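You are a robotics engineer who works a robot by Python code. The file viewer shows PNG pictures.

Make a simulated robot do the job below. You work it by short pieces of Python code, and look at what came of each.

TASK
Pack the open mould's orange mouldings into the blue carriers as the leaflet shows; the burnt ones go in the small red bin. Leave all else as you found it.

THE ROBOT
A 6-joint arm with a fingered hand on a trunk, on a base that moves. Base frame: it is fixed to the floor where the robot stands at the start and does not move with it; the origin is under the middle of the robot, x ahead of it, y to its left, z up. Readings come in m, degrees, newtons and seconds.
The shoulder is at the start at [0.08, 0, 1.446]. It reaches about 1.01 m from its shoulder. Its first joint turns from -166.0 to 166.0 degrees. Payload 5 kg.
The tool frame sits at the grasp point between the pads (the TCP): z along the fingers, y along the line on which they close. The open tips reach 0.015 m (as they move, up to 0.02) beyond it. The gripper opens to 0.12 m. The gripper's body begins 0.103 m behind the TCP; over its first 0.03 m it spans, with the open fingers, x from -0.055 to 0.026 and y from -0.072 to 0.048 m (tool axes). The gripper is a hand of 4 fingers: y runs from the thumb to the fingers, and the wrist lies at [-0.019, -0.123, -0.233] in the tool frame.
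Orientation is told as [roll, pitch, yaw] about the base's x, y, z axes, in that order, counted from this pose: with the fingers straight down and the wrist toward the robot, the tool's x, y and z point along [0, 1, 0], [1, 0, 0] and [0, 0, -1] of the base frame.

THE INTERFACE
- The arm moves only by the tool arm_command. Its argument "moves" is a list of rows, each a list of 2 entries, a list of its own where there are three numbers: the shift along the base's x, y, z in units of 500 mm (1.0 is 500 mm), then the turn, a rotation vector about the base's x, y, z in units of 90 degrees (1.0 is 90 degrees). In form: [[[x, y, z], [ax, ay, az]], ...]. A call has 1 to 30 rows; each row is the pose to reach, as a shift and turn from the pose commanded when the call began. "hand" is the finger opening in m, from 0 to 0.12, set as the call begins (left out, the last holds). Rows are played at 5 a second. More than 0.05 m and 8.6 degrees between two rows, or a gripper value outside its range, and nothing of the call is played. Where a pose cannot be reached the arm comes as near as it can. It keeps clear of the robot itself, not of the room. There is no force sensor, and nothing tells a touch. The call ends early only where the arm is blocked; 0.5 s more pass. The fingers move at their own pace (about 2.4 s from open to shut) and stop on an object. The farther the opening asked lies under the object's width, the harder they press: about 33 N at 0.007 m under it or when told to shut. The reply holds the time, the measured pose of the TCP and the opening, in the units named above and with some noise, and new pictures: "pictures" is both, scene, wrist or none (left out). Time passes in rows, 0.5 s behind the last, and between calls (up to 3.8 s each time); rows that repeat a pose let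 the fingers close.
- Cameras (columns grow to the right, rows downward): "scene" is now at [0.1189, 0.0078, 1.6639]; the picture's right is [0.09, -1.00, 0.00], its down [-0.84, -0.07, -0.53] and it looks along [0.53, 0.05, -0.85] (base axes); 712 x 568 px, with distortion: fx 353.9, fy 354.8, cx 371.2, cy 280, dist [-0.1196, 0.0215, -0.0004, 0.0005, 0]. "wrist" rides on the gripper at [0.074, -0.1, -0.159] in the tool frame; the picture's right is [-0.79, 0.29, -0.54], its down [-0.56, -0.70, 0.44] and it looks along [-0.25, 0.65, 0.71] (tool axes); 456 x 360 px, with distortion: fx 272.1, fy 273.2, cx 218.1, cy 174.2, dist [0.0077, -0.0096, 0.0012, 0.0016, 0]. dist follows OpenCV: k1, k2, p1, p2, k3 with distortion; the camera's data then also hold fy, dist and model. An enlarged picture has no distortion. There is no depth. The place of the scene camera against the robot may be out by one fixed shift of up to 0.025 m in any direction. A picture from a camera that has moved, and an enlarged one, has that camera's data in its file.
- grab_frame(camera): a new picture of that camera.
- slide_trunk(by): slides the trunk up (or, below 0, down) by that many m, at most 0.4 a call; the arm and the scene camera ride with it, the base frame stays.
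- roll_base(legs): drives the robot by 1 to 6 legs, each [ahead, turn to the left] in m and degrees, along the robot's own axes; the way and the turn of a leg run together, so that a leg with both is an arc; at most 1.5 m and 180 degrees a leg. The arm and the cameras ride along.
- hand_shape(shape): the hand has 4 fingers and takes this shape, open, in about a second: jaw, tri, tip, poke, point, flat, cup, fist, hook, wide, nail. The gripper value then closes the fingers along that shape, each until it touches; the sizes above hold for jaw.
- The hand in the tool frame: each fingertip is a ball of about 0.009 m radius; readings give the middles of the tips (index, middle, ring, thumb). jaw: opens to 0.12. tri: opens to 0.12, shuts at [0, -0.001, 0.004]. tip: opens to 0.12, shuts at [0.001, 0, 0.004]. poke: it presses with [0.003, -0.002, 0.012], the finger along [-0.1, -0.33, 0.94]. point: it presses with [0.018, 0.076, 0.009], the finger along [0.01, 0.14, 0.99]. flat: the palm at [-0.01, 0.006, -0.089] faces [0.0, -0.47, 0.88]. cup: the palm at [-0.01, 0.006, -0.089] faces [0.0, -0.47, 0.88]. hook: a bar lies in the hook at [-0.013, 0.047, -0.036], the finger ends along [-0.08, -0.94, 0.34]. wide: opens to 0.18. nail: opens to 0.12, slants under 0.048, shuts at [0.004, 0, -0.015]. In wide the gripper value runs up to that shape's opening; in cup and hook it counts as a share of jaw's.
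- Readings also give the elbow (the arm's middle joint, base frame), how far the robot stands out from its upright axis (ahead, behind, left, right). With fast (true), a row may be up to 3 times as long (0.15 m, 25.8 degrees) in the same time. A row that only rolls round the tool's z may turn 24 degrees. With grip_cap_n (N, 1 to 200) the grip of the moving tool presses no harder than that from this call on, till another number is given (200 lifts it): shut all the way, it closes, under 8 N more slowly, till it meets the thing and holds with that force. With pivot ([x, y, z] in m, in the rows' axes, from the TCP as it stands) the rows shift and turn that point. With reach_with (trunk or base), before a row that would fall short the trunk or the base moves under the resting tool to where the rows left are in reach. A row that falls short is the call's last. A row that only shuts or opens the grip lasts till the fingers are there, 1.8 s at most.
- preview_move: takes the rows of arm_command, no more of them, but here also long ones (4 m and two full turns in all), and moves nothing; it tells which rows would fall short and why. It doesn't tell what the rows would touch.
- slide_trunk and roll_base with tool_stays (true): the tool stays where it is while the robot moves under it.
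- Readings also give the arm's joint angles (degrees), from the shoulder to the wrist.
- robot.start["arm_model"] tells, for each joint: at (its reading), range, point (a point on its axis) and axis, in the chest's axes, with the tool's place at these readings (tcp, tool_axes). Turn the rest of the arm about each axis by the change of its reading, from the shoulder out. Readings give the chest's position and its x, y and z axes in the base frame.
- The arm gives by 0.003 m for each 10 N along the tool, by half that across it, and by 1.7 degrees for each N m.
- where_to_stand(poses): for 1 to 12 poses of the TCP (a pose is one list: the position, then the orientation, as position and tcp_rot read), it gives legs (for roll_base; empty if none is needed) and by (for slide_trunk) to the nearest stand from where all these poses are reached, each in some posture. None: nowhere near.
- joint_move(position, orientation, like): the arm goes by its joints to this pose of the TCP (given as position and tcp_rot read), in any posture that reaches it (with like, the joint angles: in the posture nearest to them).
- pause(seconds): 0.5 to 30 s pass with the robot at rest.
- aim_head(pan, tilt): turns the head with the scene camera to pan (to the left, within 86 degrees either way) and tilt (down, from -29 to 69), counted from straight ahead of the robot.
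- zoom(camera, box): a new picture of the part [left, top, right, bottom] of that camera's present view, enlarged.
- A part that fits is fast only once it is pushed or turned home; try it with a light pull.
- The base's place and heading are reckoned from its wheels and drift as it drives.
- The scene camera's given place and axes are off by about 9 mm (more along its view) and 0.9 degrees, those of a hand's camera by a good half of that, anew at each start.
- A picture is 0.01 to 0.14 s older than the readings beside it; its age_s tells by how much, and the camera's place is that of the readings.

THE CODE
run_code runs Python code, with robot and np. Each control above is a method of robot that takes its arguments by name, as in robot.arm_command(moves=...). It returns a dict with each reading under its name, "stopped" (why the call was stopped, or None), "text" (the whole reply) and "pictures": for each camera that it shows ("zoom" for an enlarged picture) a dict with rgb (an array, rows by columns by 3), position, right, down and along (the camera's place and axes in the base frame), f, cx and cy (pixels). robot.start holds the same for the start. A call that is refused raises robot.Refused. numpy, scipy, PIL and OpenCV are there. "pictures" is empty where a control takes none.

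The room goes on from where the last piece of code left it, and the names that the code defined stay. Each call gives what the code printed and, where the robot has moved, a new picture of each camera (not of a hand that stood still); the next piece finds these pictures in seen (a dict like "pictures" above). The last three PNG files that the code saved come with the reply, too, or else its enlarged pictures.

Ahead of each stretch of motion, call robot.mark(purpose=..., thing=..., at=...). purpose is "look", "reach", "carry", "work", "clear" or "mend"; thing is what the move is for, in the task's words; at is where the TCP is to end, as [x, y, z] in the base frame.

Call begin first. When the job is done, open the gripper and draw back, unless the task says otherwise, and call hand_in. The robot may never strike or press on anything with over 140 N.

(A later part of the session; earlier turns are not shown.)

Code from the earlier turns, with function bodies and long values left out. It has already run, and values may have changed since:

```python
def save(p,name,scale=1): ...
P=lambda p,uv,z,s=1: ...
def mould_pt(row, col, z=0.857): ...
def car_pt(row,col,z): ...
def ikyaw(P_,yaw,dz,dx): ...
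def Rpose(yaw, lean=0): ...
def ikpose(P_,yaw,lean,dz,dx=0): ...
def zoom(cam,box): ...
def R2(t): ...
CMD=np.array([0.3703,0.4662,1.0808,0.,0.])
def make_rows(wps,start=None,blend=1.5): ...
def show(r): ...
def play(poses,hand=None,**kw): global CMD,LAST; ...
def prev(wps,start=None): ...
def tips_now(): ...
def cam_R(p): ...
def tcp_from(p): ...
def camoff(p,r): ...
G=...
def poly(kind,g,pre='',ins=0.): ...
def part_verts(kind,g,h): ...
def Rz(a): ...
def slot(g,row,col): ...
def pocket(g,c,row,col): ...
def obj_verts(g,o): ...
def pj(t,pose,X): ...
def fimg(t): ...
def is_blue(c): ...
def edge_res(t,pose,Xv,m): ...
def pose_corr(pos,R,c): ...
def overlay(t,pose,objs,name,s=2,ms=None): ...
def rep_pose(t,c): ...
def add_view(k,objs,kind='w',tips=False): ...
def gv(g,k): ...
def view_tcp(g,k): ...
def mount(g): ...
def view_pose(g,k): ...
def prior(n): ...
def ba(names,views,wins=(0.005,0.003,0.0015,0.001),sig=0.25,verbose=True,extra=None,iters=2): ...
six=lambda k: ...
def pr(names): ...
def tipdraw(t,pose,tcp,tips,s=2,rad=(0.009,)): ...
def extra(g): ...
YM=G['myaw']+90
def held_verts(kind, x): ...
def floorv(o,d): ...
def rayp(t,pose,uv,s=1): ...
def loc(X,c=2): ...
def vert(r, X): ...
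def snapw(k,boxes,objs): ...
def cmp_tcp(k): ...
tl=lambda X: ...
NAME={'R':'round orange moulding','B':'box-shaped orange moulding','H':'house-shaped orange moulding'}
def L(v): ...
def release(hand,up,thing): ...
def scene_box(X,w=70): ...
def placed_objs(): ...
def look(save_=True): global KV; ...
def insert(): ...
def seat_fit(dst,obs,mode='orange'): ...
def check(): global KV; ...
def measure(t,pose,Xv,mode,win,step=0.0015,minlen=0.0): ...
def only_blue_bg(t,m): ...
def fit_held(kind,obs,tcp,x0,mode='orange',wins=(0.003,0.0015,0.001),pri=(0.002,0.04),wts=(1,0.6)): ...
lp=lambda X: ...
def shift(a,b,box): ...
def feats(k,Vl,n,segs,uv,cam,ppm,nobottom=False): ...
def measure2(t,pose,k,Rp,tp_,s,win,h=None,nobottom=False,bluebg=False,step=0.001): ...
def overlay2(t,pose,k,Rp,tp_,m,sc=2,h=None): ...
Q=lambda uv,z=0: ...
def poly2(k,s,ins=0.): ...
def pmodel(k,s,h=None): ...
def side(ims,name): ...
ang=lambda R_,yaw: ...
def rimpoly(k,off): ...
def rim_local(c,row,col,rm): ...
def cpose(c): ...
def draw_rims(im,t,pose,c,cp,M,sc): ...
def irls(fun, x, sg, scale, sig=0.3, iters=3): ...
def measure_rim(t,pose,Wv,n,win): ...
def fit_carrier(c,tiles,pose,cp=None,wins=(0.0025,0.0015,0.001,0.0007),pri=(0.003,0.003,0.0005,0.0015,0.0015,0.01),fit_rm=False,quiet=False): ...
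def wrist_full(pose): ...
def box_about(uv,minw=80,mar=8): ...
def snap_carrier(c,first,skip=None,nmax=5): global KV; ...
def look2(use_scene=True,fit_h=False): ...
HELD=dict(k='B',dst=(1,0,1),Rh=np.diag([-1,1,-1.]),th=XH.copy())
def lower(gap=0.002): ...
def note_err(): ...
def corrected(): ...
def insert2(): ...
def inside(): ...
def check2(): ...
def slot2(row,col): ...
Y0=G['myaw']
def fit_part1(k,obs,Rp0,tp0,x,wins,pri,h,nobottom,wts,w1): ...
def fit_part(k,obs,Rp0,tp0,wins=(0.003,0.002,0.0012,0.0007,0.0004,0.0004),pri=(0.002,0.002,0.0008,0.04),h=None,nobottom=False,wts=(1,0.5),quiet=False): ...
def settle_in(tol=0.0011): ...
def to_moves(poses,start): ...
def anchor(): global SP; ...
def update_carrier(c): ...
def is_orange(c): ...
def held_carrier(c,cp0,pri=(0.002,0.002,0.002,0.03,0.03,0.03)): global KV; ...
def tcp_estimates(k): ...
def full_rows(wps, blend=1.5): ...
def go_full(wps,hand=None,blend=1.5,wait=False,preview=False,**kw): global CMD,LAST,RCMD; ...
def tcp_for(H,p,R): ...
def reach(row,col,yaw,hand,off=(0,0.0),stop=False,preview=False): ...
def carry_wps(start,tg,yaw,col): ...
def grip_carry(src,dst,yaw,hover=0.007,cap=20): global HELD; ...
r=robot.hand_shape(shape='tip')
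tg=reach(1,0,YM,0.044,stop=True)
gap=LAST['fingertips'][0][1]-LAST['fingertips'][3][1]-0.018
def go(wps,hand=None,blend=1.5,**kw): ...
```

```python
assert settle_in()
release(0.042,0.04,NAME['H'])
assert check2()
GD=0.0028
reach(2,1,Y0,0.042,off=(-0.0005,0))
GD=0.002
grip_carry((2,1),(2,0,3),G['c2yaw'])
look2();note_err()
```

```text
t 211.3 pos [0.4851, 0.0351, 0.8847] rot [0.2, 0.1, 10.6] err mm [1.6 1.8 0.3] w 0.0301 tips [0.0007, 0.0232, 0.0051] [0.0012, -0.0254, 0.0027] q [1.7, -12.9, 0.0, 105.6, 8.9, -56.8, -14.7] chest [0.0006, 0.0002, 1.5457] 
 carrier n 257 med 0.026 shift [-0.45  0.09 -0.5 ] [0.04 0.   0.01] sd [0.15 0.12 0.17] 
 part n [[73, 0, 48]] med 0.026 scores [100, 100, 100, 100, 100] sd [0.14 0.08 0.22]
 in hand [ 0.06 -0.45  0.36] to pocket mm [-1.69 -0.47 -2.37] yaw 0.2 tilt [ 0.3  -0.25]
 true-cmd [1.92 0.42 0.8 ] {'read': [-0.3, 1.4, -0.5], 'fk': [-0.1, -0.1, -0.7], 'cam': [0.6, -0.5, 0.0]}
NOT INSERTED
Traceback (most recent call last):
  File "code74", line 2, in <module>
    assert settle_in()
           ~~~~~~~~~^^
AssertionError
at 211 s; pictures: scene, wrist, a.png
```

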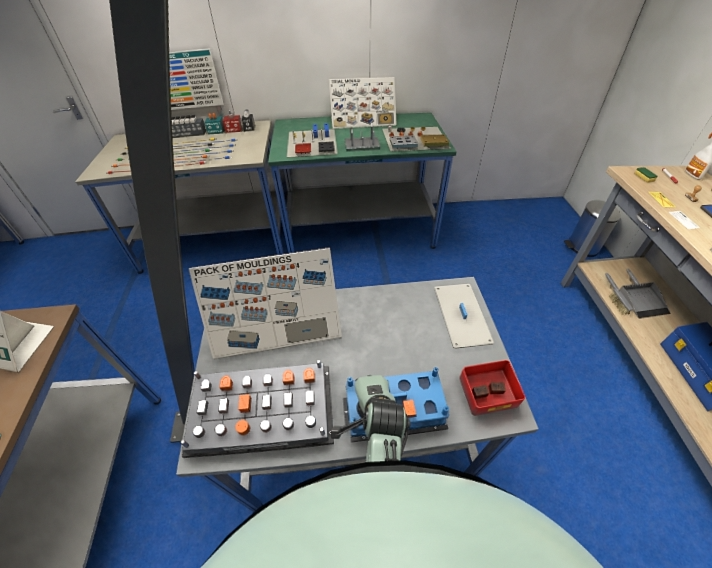

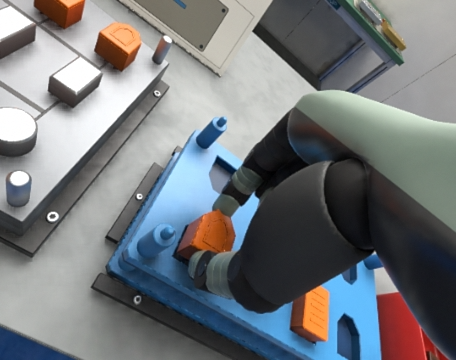

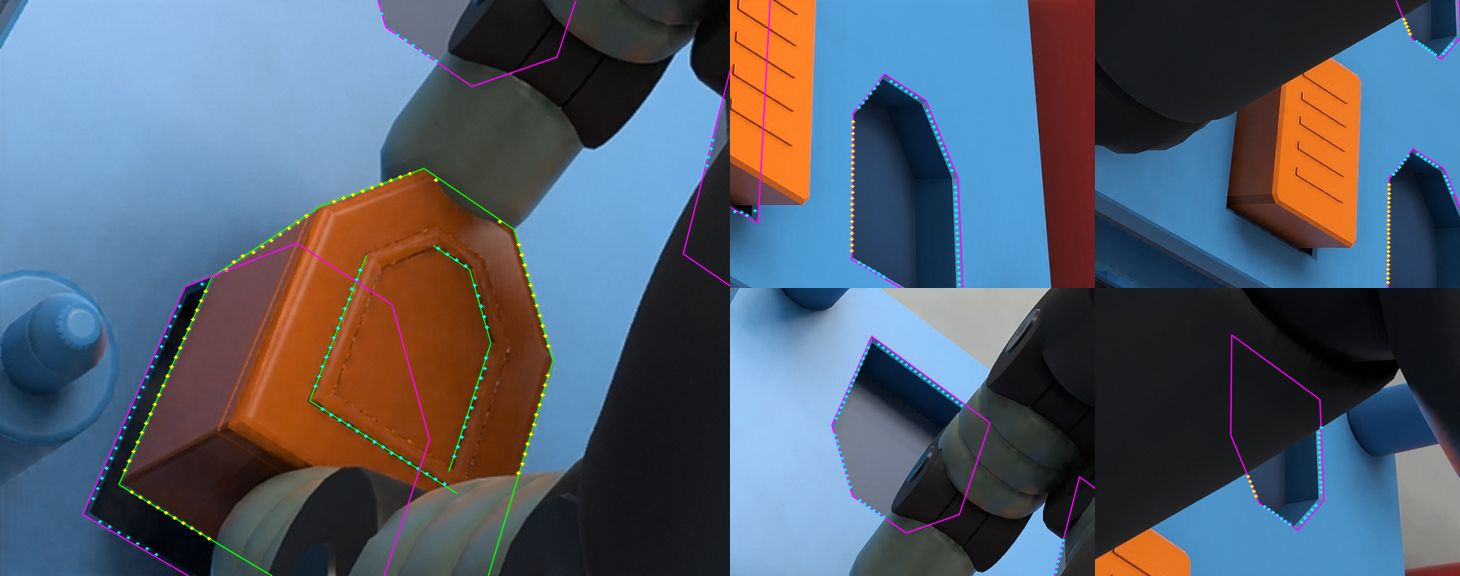

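```python
def settle_in(tol=0.0013):
    if HELD['d'][2]<-0.003: lower(0.002);look2(False);note_err()
    if np.hypot(*HELD['d'][:2])>tol: lower(0.0009);look2(False);note_err()
    if np.hypot(*HELD['d'][:2])>tol: print('NOT INSERTED');return False
    insert2();return inside()
assert settle_in()
release(0.042,0.04,NAME['H'])
assert check2()
GD=0.0028
reach(2,1,Y0,0.042,off=(-0.0005,0))
GD=0.002
grip_carry((2,1),(2,0,3),G['c2yaw'])
look2();note_err()
```

```text
t 211.8 pos [0.484, 0.0335, 0.8839] rot [0.2, 0.2, 10.6] err mm [1.2 0.3 1. ] w 0.0301 tips [0.0007, 0.0232, 0.0051] [0.0005, -0.0251, 0.0035] q [1.7, -13.0, 0.0, 105.5, 8.9, -56.6, -14.8] chest [0.0004, 0.0002, 1.5457] 
 carrier n 252 med 0.026 shift [-0.18  0.   -0.48] [ 0.02 -0.01  0.1 ] sd [0.16 0.12 0.17] 
 part n [[75, 0, 48]] med 0.028 scores [104, 104, 104, 104, 104] sd [0.14 0.08 0.22]
 in hand [-0.04 -0.13  0.25] to pocket mm [-0.5  -0.29 -1.27] yaw 0.02 tilt [0.23 0.17]
 true-cmd [1.08 0.35 1.02] {'read': [0.1, -0.0, -0.0], 'fk': [0.4, -0.0, -0.6], 'cam': [-0.1, 0.4, -0.2]}
 bottom ends -8.5 mm from the rim
t 213.3 pos [0.4834, 0.0338, 0.8734] rot [0.1, 0.1, 11.1] err mm [0.5 0.6 0.3] w 0.0301 tips [0.0007, 0.0232, 0.0051] [0.0005, -0.0251, 0.0035] q [1.9, -12.9, 0.0, 103.7, 9.6, -55.0, -15.9] chest [0.0003, 0.0002, 1.5458] 
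 part n [[40, 0, 48]] med 0.027 scores [74, 74, 74, 74, 74] sd [0.19 0.28 0.45]
 change in hand mm [0.   0.04 0.01] deg [-0.1  0.2 -0.2]
t 215.4 pos [0.4816, 0.0323, 0.9142] rot [0.1, 0.1, 11.1] err mm [-1.3 -0.9  1.1] w 0.0425 tips [0.0002, 0.0303, 0.005] [0.0001, -0.0315, 0.0034] q [2.0, -13.3, 0.0, 110.7, 9.0, -61.6, -14.8] chest [0.0005, 0.0002, 1.5457] 
 scene cam moved [ 0.03 -0.1   2.81] reported [ 0.1 -0.2  2.8] 1
 carrier n 259 med 0.038 shift [ 0.13 -0.07 -0.  ] [ 0.   -0.    0.05] sd [0.1  0.06 0.05] 
 carrier at 0.5347 -0.0457 10.53
 carrier n 223 med 0.033 shift [-0.34  0.11 -0.44] [ 0.02 -0.01 -0.08] sd [0.16 0.13 0.18] 
 part n [[43, 0, 49]] med 0.03 scores [82, 82, 82, 82, 82] sd [0.32 0.15 0.59]
 SEAT (2, 0, 0) H top [-0.7  0.6 13.8] deg [-0.  -0.   0.2]
t 218.6 pos [0.5453, 0.4441, 0.8665] rot [-0.1, 0.0, 10.5] err mm [-1.1  2.3  0.5] w 0.0422 tips [0.0002, 0.0303, 0.005] [0.0001, -0.0315, 0.0034] q [-49.1, 24.1, 0.0, 56.8, -27.8, -53.9, 49.8] chest [0.0005, 0.0004, 1.5457] 
t 220.1 pos [0.5466, 0.4428, 0.8658] rot [0.0, -0.1, 10.5] err mm [ 0.2  1.  -0.2] w 0.0318 tips [0.0006, 0.0234, 0.0052] [0.0001, -0.0255, 0.0031] q [-49.1, 24.2, 0.0, 56.7, -27.8, -53.8, 49.8] chest [0.0007, 0.0005, 1.5457] 
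t 224.8 pos [0.5164, -0.1389, 0.888] rot [0.0, 0.0, 10.5] err mm [ 1.3 -0.7  0.5] w 0.0319 tips [0.0006, 0.0234, 0.0052] [0.0001, -0.0255, 0.0031] q [29.5, -2.0, 0.0, 95.7, 25.1, -65.8, -44.7] chest [0.0005, 0.0002, 1.5457] 
 carrier n 323 med 0.017 shift [-0.35 -0.2  -0.22] [-0.01 -0.01 -0.04] sd [0.12 0.06 0.15] 
 part n [[77, 0, 48]] med 0.032 scores [104, 104, 104, 104, 104] sd [0.15 0.08 0.21]
 in hand [-1.86 -0.09 -2.1 ] to pocket mm [-1.75  2.91 -8.08] yaw -1.3 tilt [-0.32 -0.  ]
 true-cmd [ 1.53 -0.63  0.89] {'read': [-0.2, -0.1, -0.4], 'fk': [0.2, -0.2, -0.3], 'cam': [0.2, -1.1, 0.8]}
at 225 s; pictures: scene, wrist, c.png, a.png, b.png
```

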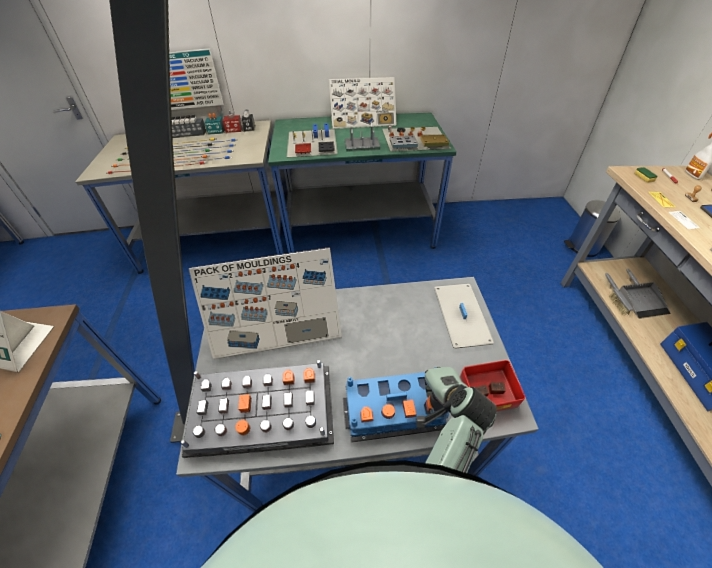

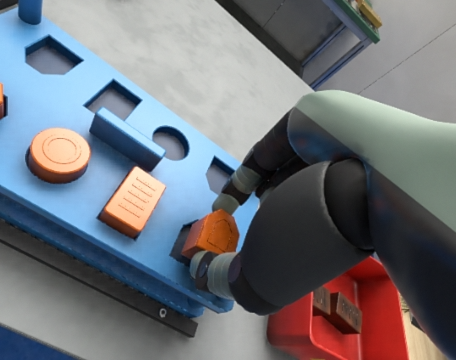

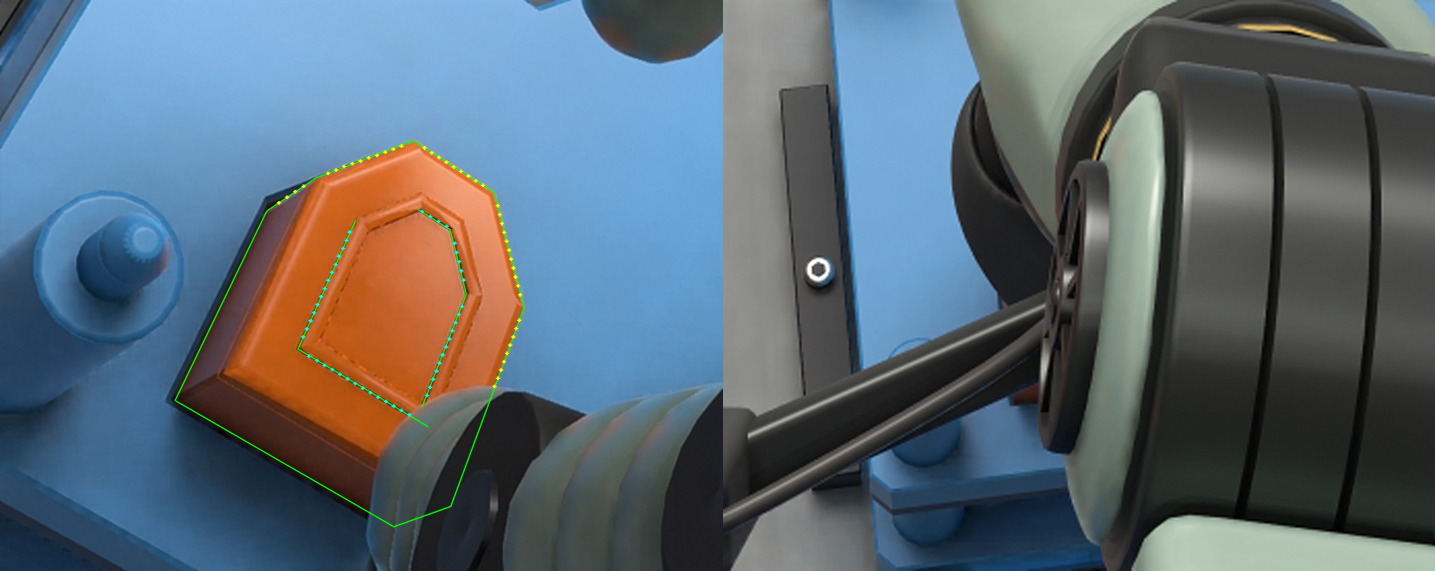

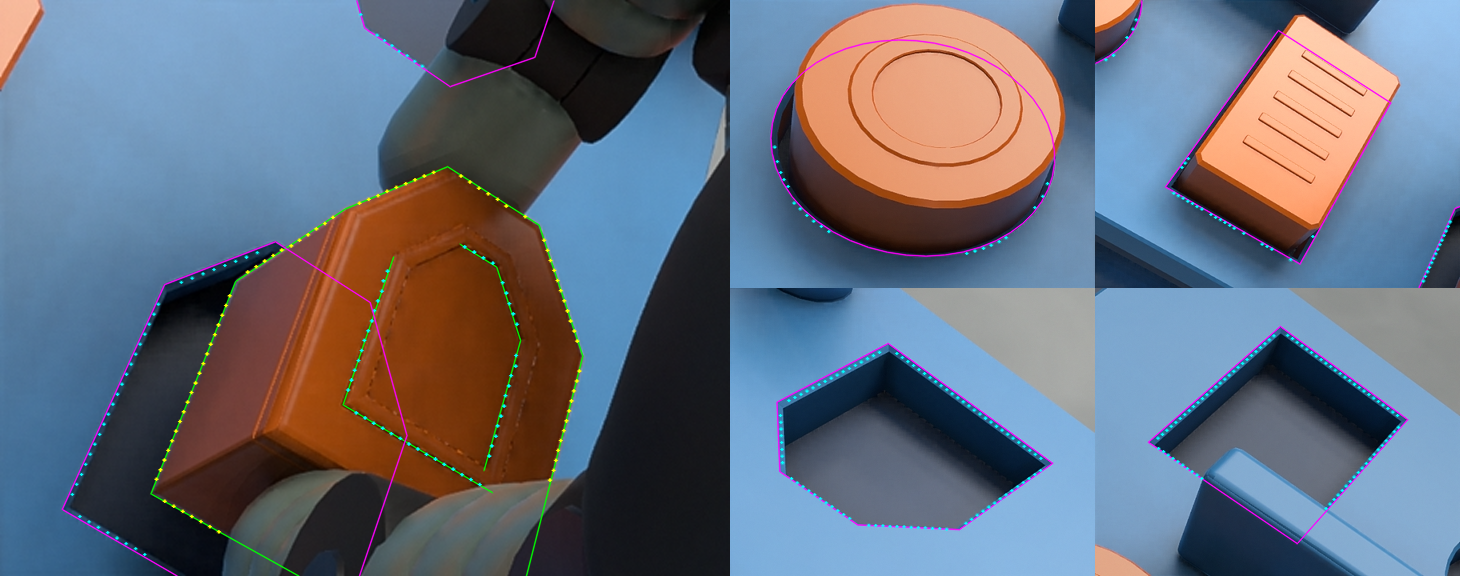

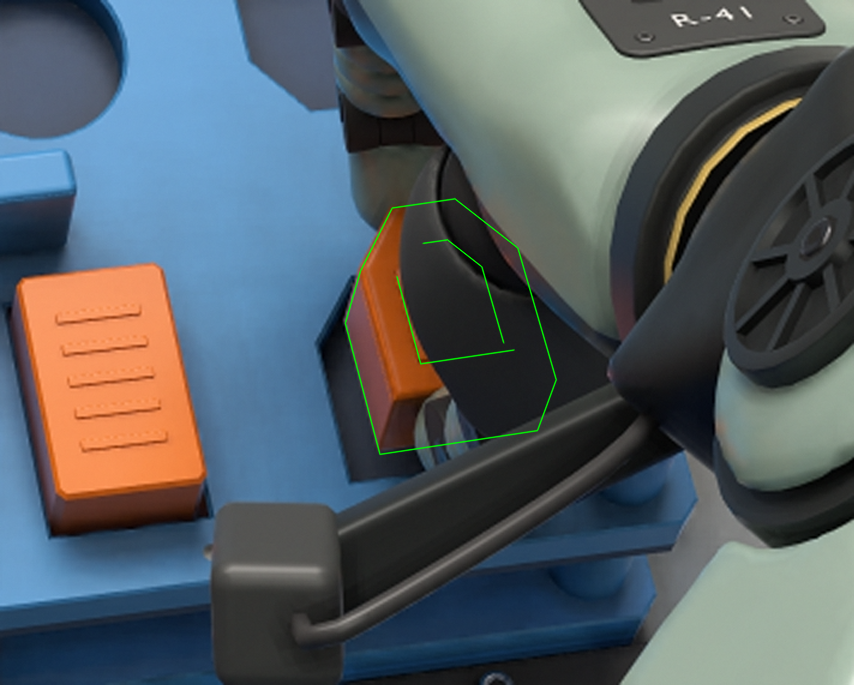

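```python
assert settle_in()
release(0.042,0.042,NAME['H'])
assert check2()
reach(0,2,YM,0.041,off=(0.0,0))
grip_carry((0,2),(2,1,2),G['c2yaw']+90)
look2();note_err()
```

```text
t 225.6 pos [0.5145, -0.1345, 0.8827] rot [0.0, 0.0, 9.3] err mm [0.3 1.  1.3] w 0.0319 tips [0.0006, 0.0234, 0.0052] [0.0013, -0.0253, 0.0028] q [28.7, -2.7, 0.0, 95.3, 24.4, -64.1, -43.1] chest [0.0005, 0.0001, 1.5457] 
 carrier n 288 med 0.027 shift [-0.59 -0.27  0.01] [-0.   -0.01 -0.08] sd [0.16 0.09 0.19] 
 part n [[77, 0, 48]] med 0.052 scores [96, 96, 96, 96, 96] sd [0.16 0.08 0.23]
 in hand [-1.44  0.   -1.78] to pocket mm [-0.23 -2.01 -1.3 ] yaw 1.03 tilt [-0.12 -0.13]
 true-cmd [0.83 1.14 0.5 ] {'read': [-0.5, -0.1, 0.8], 'fk': [0.0, 0.4, -0.8], 'cam': [-1.1, -0.3, 0.5]}
t 226.3 pos [0.5144, -0.1371, 0.8817] rot [0.0, 0.0, 10.4] err mm [ 0.1 -0.4  0.7] w 0.0319 tips [0.0006, 0.0234, 0.0052] [0.0013, -0.0253, 0.0028] q [29.2, -2.3, 0.0, 94.7, 25.1, -64.6, -44.8] chest [0.0006, 0.0, 1.5457] 
 carrier n 295 med 0.012 shift [-0.74  0.03 -0.24] [-0.01 -0.   -0.01] sd [0.14 0.07 0.15] 
 part n [[77, 0, 48]] med 0.03 scores [106, 106, 106, 106, 106] sd [0.15 0.08 0.22]
 in hand [-1.35 -0.13 -2.  ] to pocket mm [-0.49  0.09 -0.57] yaw 0.34 tilt [ 0.17 -0.05]
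 true-cmd [ 1.25  0.04 -0.04] {'read': [-1.1, -0.4, 0.7], 'fk': [-0.5, 0.4, -1.1], 'cam': [-0.0, 0.1, -0.6]}
 bottom ends -6.6 mm from the rim
t 227.6 pos [0.5143, -0.1359, 0.8744] rot [0.2, 0.0, 10.8] err mm [-0.1  0.6  0.5] w 0.032 tips [0.0006, 0.0234, 0.0052] [0.0013, -0.0253, 0.0028] q [29.4, -2.1, 0.0, 93.4, 25.7, -63.8, -45.9] chest [0.0005, 0.0001, 1.5457] 
 part n [[45, 0, 47]] med 0.043 scores [74, 74, 74, 74, 74] sd [0.2  0.28 0.44]
 change in hand mm [ 0.05 -0.01 -0.22] deg [ 0.3  0.1 -0.2]
t 229.6 pos [0.5139, -0.1355, 0.9165] rot [-0.1, 0.0, 10.7] err mm [-0.5  1.   0.6] w 0.0405 tips [0.0001, 0.0319, 0.0047] [0.0005, -0.0311, 0.0036] q [29.3, -2.4, 0.0, 100.6, 24.4, -70.0, -42.7] chest [0.0003, 0.0002, 1.5457] 
 scene cam moved [-0.   -0.09  2.76] reported [-0.1 -0.2  2.8] 1
 carrier n 382 med 0.084 shift [-0.04  0.11  0.  ] [-0.   -0.   -0.04] sd [0.06 0.05 0.05] 
 carrier at 0.5347 -0.0456 10.49
 carrier n 208 med 0.071 shift [-0.9   0.2  -0.14] [-0.04  0.01 -0.38] sd [0.13 0.08 0.2 ] 
 part n [[41, 0, 45]] med 0.03 scores [76, 76, 76, 76, 76] sd [0.35 0.16 0.64]
 SEAT (2, 0, 3) H top [ 0.4 -0.1 14.2] deg [0.2 0.1 0.9]
t 233.1 pos [0.4231, 0.3592, 0.865] rot [0.0, 0.2, 100.6] err mm [-0.5  0.9 -1.8] w 0.0401 tips [0.0001, 0.03, 0.0048] [0.0005, -0.0311, 0.0036] q [-32.1, 11.2, 0.0, 75.9, 35.4, -74.9, -74.2] chest [0.0005, 0.0004, 1.5457] 
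t 234.4 pos [0.4232, 0.3592, 0.8654] rot [0.0, 0.2, 100.5] err mm [-0.4  0.9 -1.4] w 0.0276 tips [0.0013, 0.0232, 0.0051] [-0.0001, -0.0255, 0.0035] q [-32.1, 11.2, 0.0, 75.9, 35.4, -74.9, -74.2] chest [0.0004, 0.0003, 1.5457] 
t 238.5 pos [0.5755, -0.0685, 0.8884] rot [0.0, 0.2, 100.6] err mm [ 0.4 -1.1  0.9] w 0.0277 tips [0.0013, 0.0232, 0.0051] [-0.0005, -0.0245, 0.0032] q [19.0, 30.3, 0.0, 50.4, 32.0, -99.4, -119.6] chest [0.0006, 0.0002, 1.5457] 
 carrier n 213 med 0.076 shift [-0.52 -0.26 -0.01] [0.02 0.01 0.28] sd [0.12 0.11 0.22] 
 part n [[64, 18, 30]] med 0.029 scores [97, 97, 97, 97, 97] sd [0.08 0.15 0.22]
 in hand [-1.42 -0.21 -2.93] to pocket mm [-2.11  0.14 -8.65] yaw 0 tilt [ 0.15 -0.35]
 true-cmd [ 0.86 -0.28  0.61] {'read': [-0.5, -0.8, 0.3], 'fk': [0.1, -0.2, -0.5], 'cam': [-0.9, -0.3, 0.8]}
at 238 s; pictures: scene, wrist, c.png, a.png, b.png
```

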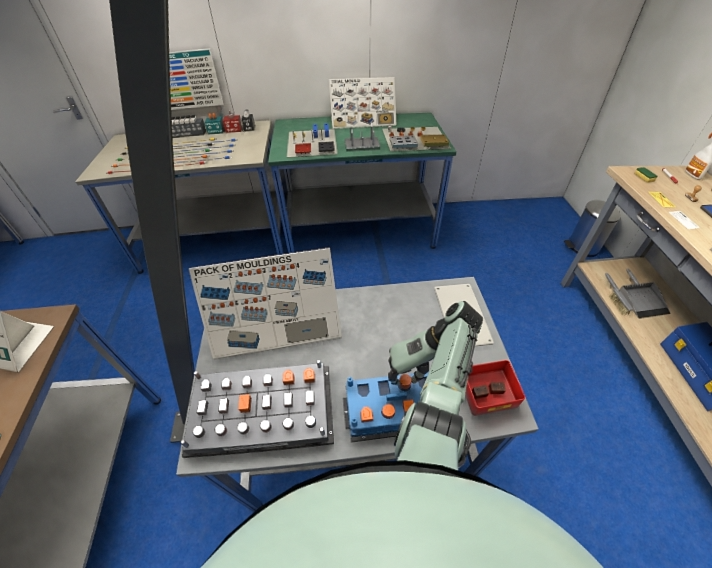

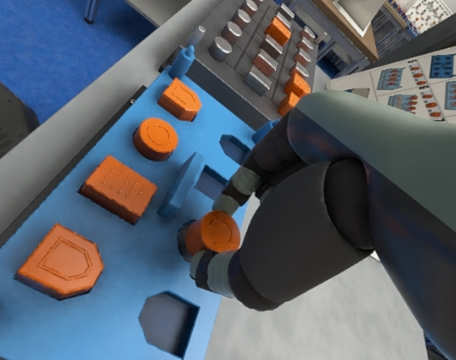

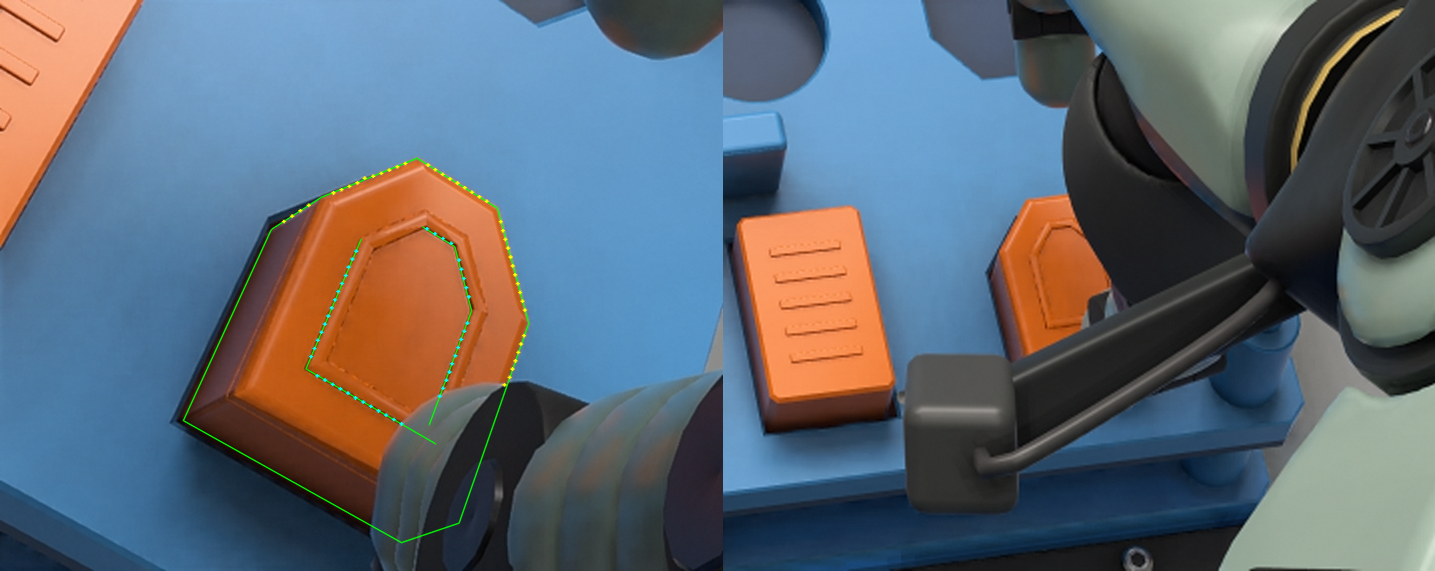

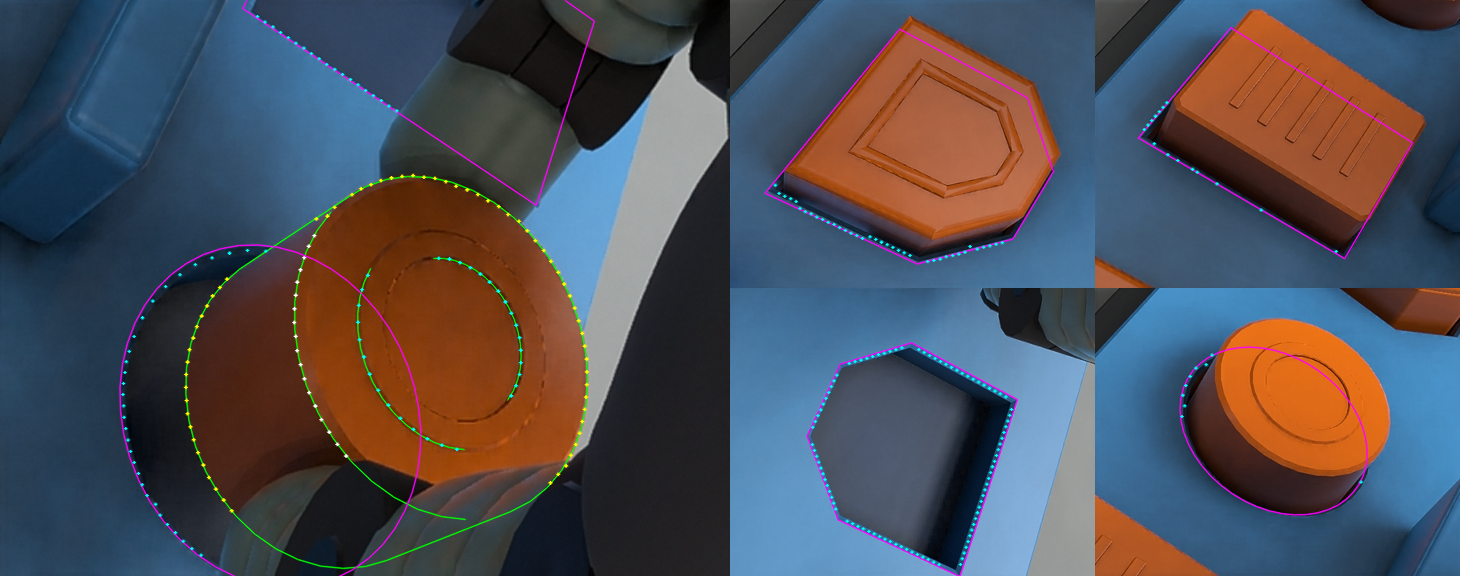

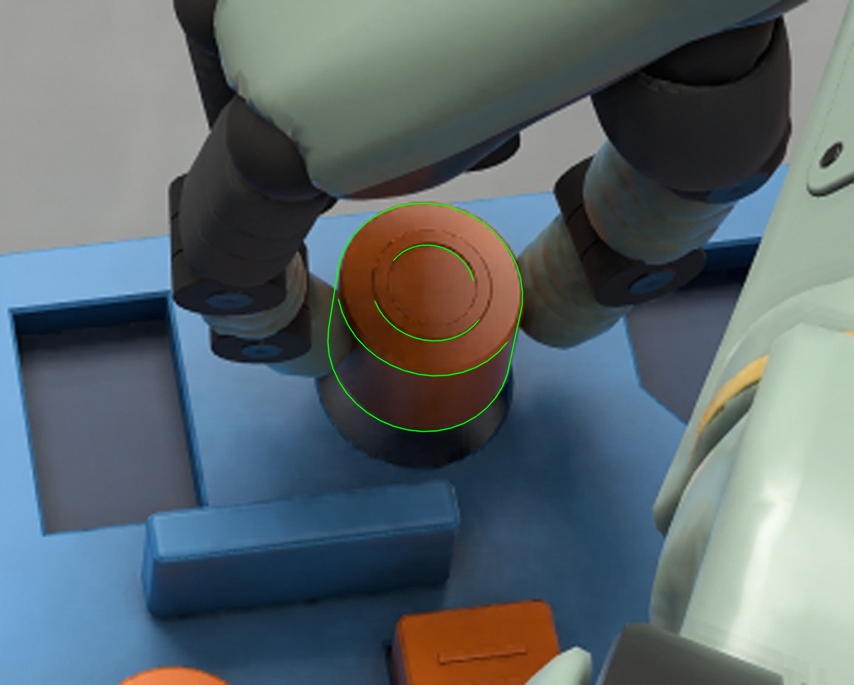

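```python
assert settle_in()
release(0.040,0.042,NAME['R'])
assert check2()
reach(1,2,YM,0.036)
grip_carry((1,2),(2,1,1),G['c2yaw']+90-0.5)
look2();note_err()
```

```text
t 239.3 pos [0.5741, -0.0683, 0.8815] rot [0.0, 0.1, 100.5] err mm [ 0.7 -1.   0.7] w 0.0289 tips [0.0013, 0.0232, 0.0051] [0.0003, -0.0237, 0.0032] q [19.1, 30.6, 0.0, 48.5, 31.9, -98.1, -120.4] chest [0.0006, 0.0001, 1.5457] 
 carrier n 199 med 0.071 shift [-0.66 -0.28  0.19] [0.01 0.01 0.23] sd [0.12 0.11 0.24] 
 part n [[72, 19, 30]] med 0.029 scores [104, 104, 104, 104, 104] sd [0.08 0.16 0.23]
 in hand [-1.15  0.17 -3.31] to pocket mm [-0.59 -0.03 -1.26] yaw 0 tilt [-0.13 -0.13]
 true-cmd [ 1.43 -0.44 -0.5 ] {'read': [-0.8, -0.5, 1.1], 'fk': [-0.0, -0.6, -0.5], 'cam': [-0.4, -0.5, -0.4]}
 bottom ends -5.4 mm from the rim
t 240.8 pos [0.5731, -0.067, 0.8749] rot [0.0, 0.1, 100.5] err mm [-0.5  0.5  0.7] w 0.0289 tips [0.0013, 0.0232, 0.0051] [0.0003, -0.0237, 0.0032] q [19.1, 30.8, 0.0, 47.0, 31.8, -97.0, -121.1] chest [0.0005, 0.0001, 1.5457] 
 part n [[47, 18, 30]] med 0.028 scores [81, 81, 81, 81, 81] sd [0.19 0.28 0.44]
 change in hand mm [ 0.12 -0.17 -0.25] deg [ 0.1 -0.5  0. ]
t 242.9 pos [0.5736, -0.0676, 0.9174] rot [-0.1, 0.2, 100.6] err mm [ 0.  -0.1  1.2] w 0.0385 tips [0.0, 0.0293, 0.0052] [-0.001, -0.0301, 0.0036] q [19.0, 28.5, 0.0, 58.5, 32.7, -104.6, -116.1] chest [0.0005, 0.0, 1.5457] 
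 scene cam moved [ 0.03 -0.22  2.78] reported [ 0.2 -0.4  2.8] 1
 carrier n 286 med 0.087 shift [-0.05 -0.02  0.  ] [-0. -0. -0.] sd [0.08 0.06 0.05] 
 carrier at 0.5346 -0.0457 10.49
 carrier n 209 med 0.032 shift [ 0.18 -0.34 -0.14] [0.01 0.   0.01] sd [0.13 0.09 0.24] 
 part n [[35, 25, 30]] med 0.016 scores [87, 87, 87, 87, 87] sd [0.16 0.34 0.65]
 SEAT (2, 1, 2) R top [ 0.1  0.1 14.2] deg [0.1 0.1 0. ]
t 246.4 pos [0.4892, 0.3714, 0.8677] rot [0.0, 0.2, 100.5] err mm [-1.2  0.6  0.9] w 0.0347 tips [0.001, 0.027, 0.0055] [0.0, -0.0283, 0.003] q [-29.5, 21.4, 0.0, 61.4, 36.5, -73.0, -79.0] chest [0.0005, 0.0002, 1.5457] 
t 247.7 pos [0.4895, 0.3711, 0.8676] rot [0.0, 0.2, 100.5] err mm [-0.9  0.3  0.8] w 0.024 tips [0.001, 0.0194, 0.0052] [-0.0001, -0.0207, 0.0031] q [-29.4, 21.4, 0.0, 61.4, 36.5, -72.9, -79.0] chest [0.0005, 0.0002, 1.5457] 
t 251.4 pos [0.564, -0.0086, 0.8867] rot [-0.1, 0.0, 100.0] err mm [-0.5  1.8 -0.8] w 0.0229 tips [0.0013, 0.0196, 0.0056] [-0.0001, -0.0207, 0.0031] q [13.6, 24.6, 0.0, 59.7, 34.0, -99.1, -112.6] chest [0.0005, 0.0003, 1.5457] 
 carrier n 196 med 0.028 shift [-0.15  0.08  0.05] [ 0.01 -0.   -0.06] sd [0.12 0.1  0.24] 
 part n [[60, 32, 59]] med 0.017 scores [140, 140, 140, 140, 140] sd [0.07 0.15 0.21]
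 in hand [-1.81 -0.06 -2.13] to pocket mm [-1.29 -0.87 -6.46] yaw -0.9 tilt [-1.77  0.12]
 true-cmd [-0.35  1.07 -0.78] {'read': [-0.2, 0.7, -0.0], 'fk': [0.4, 0.4, -0.3], 'cam': [-1.2, 0.2, -0.3]}
at 251 s; pictures: scene, wrist, c.png, a.png, b.png
```

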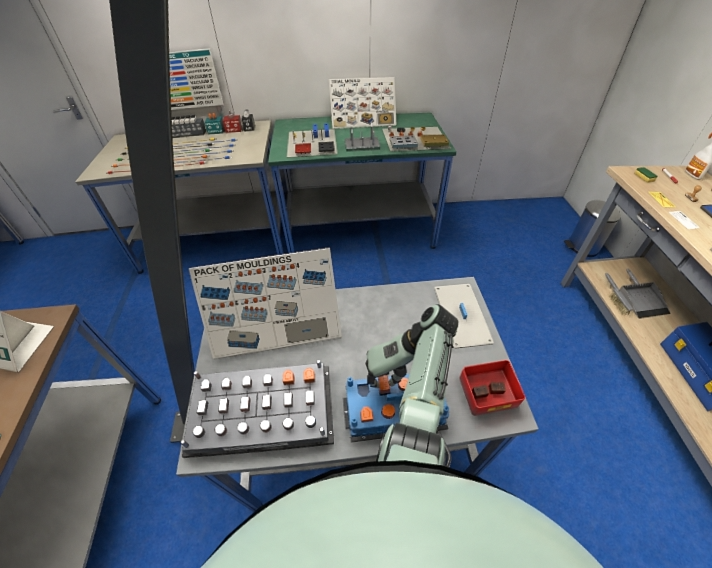

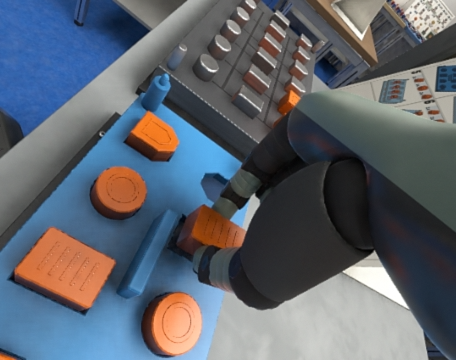

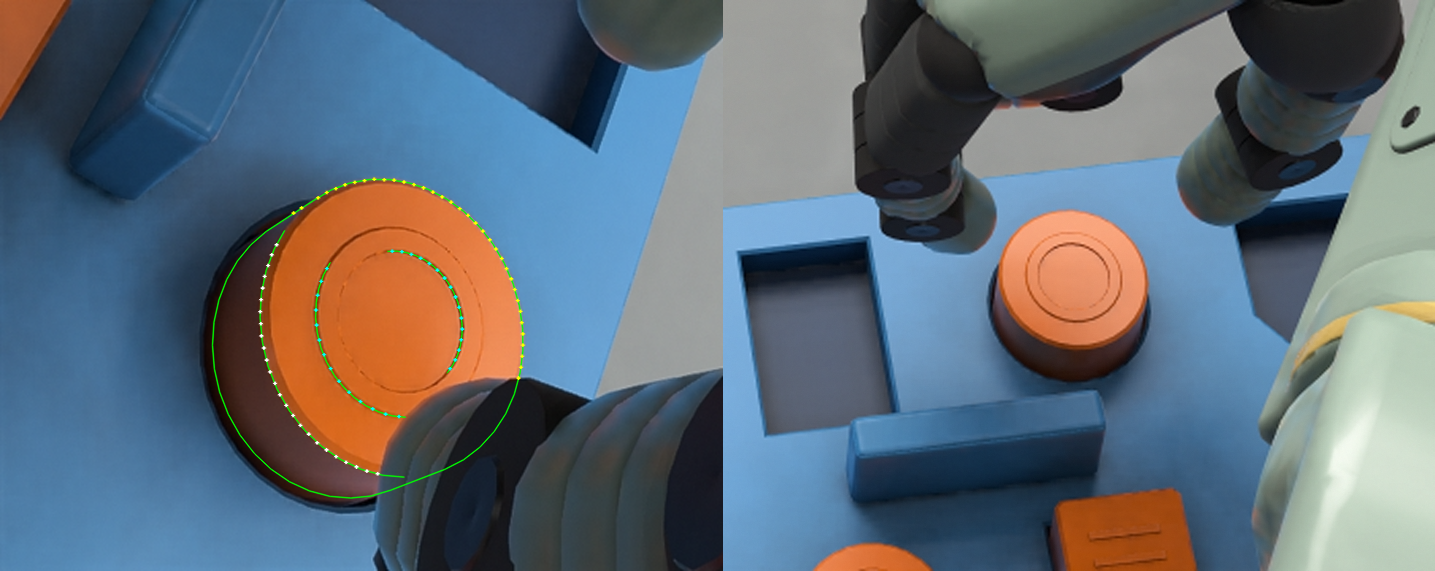

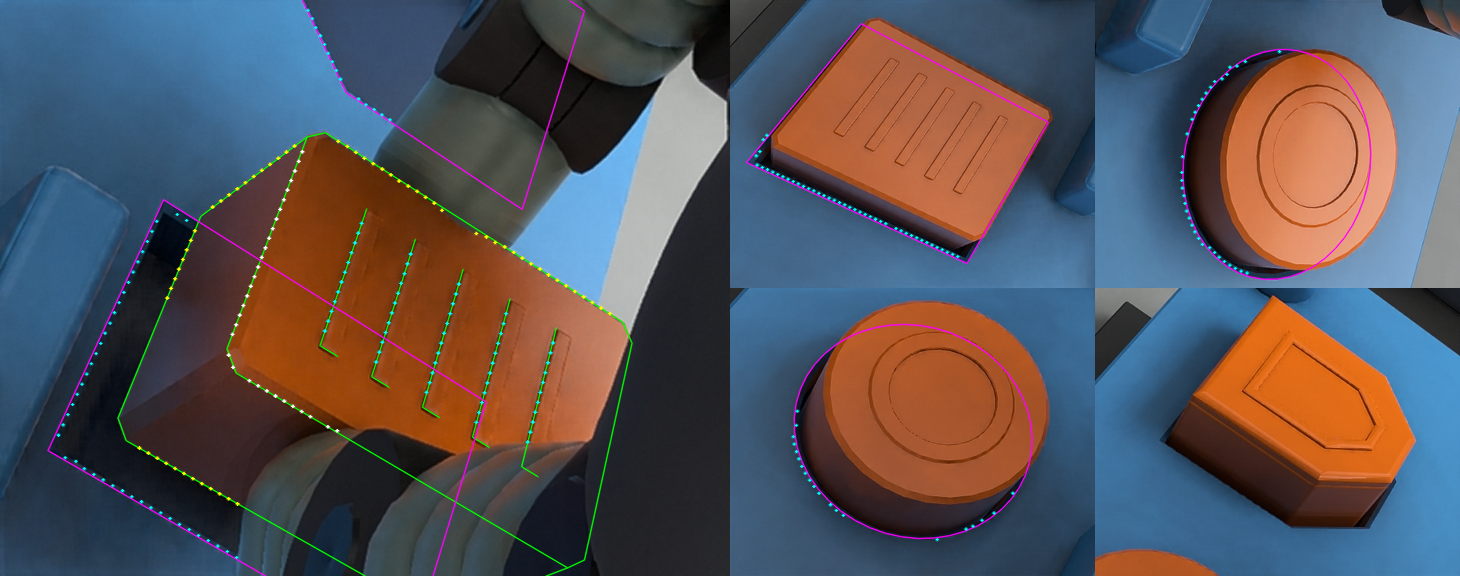

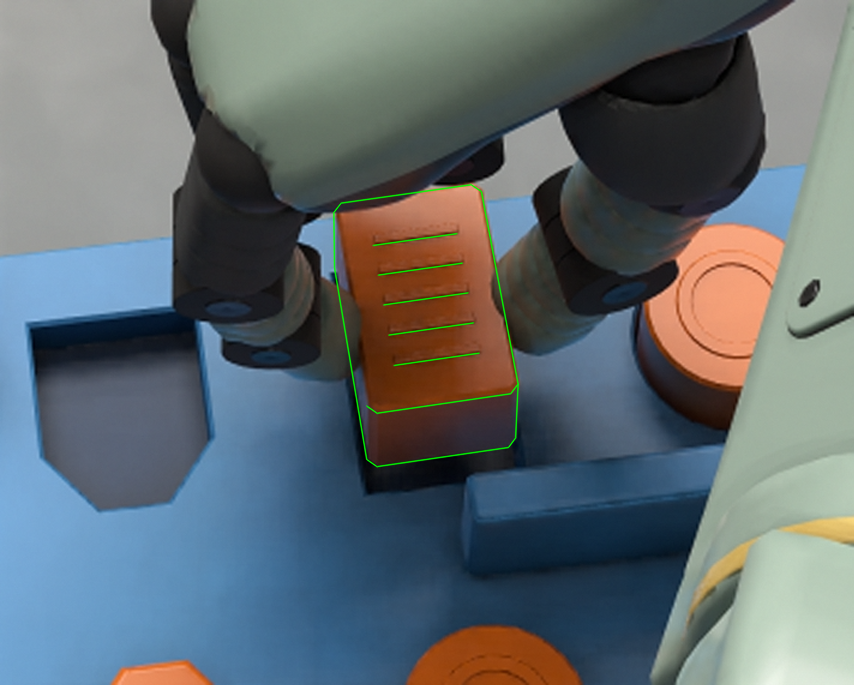

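```python
assert settle_in()
release(0.032,0.042,NAME['B'])
assert check2()
reach(2,4,YM,0.037,off=(-0.002,0))
grip_carry((2,4),(2,1,0),G['c2yaw']-90)
look2();note_err()
```

```text
t 252.2 pos [0.5622, -0.0095, 0.8819] rot [-0.2, 0.2, 99.1] err mm [-0.7  1.  -1.1] w 0.0225 tips [0.0009, 0.0192, 0.0053] [0.0011, -0.0207, 0.0024] q [13.8, 24.4, 0.0, 59.2, 34.0, -98.1, -112.5] chest [0.0006, 0.0, 1.5457] 
 carrier n 162 med 0.044 shift [-0.31  0.25  0.01] [ 0.  -0.  -0.1] sd [0.15 0.11 0.25] 
 part n [[58, 34, 58]] med 0.017 scores [138, 108, 138, 138, 138] sd [0.07 0.15 0.22]
 in hand [-1.42 -0.42 -1.91] to pocket mm [ 0.06  0.14 -1.48] yaw 1.21 tilt [-0.7   0.28]
 true-cmd [ 0.42  0.16 -1.07] {'read': [-1.1, 0.8, -0.1], 'fk': [0.8, -0.0, -0.6], 'cam': [-0.5, 0.4, -0.4]}
 bottom ends -6.6 mm from the rim
t 253.9 pos [0.5633, -0.0087, 0.8754] rot [-0.3, 0.1, 100.1] err mm [0.2 1.4 0.4] w 0.0225 tips [0.0009, 0.0192, 0.0053] [0.0011, -0.0207, 0.0024] q [13.6, 25.0, 0.0, 56.9, 33.7, -97.2, -114.1] chest [0.0005, 0.0001, 1.5457] 
 part n [[37, 26, 58]] med 0.023 scores [107, 94, 106, 106, 106] sd [0.16 0.23 0.36]
 change in hand mm [-0.01 -0.04  0.05] deg [ 0.1 -0.1  0.1]
t 256.0 pos [0.5625, -0.0101, 0.9173] rot [-0.3, 0.1, 100.1] err mm [-0.6  0.   0.3] w 0.031 tips [0.001, 0.0248, 0.0047] [0.0003, -0.0268, 0.0028] q [13.7, 23.4, 0.0, 66.7, 34.6, -104.0, -109.4] chest [0.0007, 0.0001, 1.5457] 
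 scene cam moved [ 0.09 -0.18  2.78] reported [ 0.4 -0.3  2.7] 1
 carrier n 156 med 0.093 shift [-0.25  0.1  -0.  ] [ 0.   -0.   -0.12] sd [0.19 0.07 0.05] 
 carrier at 0.5344 -0.0456 10.37
 carrier n 192 med 0.059 shift [-0.41 -0.51  0.08] [ 0.   -0.01  0.06] sd [0.08 0.08 0.25] 
 part n [[36, 31, 53]] med 0.007 scores [64, 118, 118, 118, 65] sd [0.16 0.31 0.6 ]
 SEAT (2, 1, 1) B top [-0.2 -0.5 13.9] deg [ 0.2 -0.   0.7]
t 258.6 pos [0.5807, 0.2661, 0.8643] rot [0.1, -0.2, 100.7] err mm [-0.5  0.4 -2.5] w 0.0352 tips [0.0008, 0.027, 0.0053] [0.0003, -0.0292, 0.0038] q [-15.3, 31.0, 0.0, 45.1, 38.2, -76.2, -94.8] chest [0.0004, 0.0003, 1.5457] 
t 259.9 pos [0.5809, 0.2661, 0.8645] rot [0.0, -0.2, 100.7] err mm [-0.3  0.4 -2.3] w 0.0244 tips [0.0005, 0.0187, 0.0053] [-0.0001, -0.0232, 0.0029] q [-15.3, 31.0, 0.0, 45.2, 38.2, -76.2, -94.8] chest [0.0004, 0.0004, 1.5457] 
t 266.4 pos [0.5514, 0.0468, 0.8876] rot [0.2, 0.2, -79.7] err mm [-0.5  0.5  0.1] w 0.0239 tips [0.0013, 0.0198, 0.0061] [-0.0001, -0.0232, 0.0029] q [-20.7, 11.5, 0.0, 79.1, -36.4, -96.5, 98.0] chest [0.0004, 0.0004, 1.5457] 
 carrier n 185 med 0.044 shift [-0.1   0.35 -0.25] [0.02 0.01 0.07] sd [0.09 0.28 0.28] 
 part n [[88, 0, 48]] med 0.022 scores [121, 121, 121, 121, 121] sd [0.07 0.15 0.21]
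 in hand [ 2.34 -1.   -3.01] to pocket mm [ 0.63 -0.65 -7.68] yaw -0.78 tilt [-0.26 -0.84]
 true-cmd [-0.35 -0.6  -0.41] {'read': [-0.2, 1.1, 0.5], 'fk': [0.3, 0.5, -1.0], 'cam': [-0.9, -0.7, -0.9]}
at 266 s; pictures: scene, wrist, c.png, a.png, b.png
```

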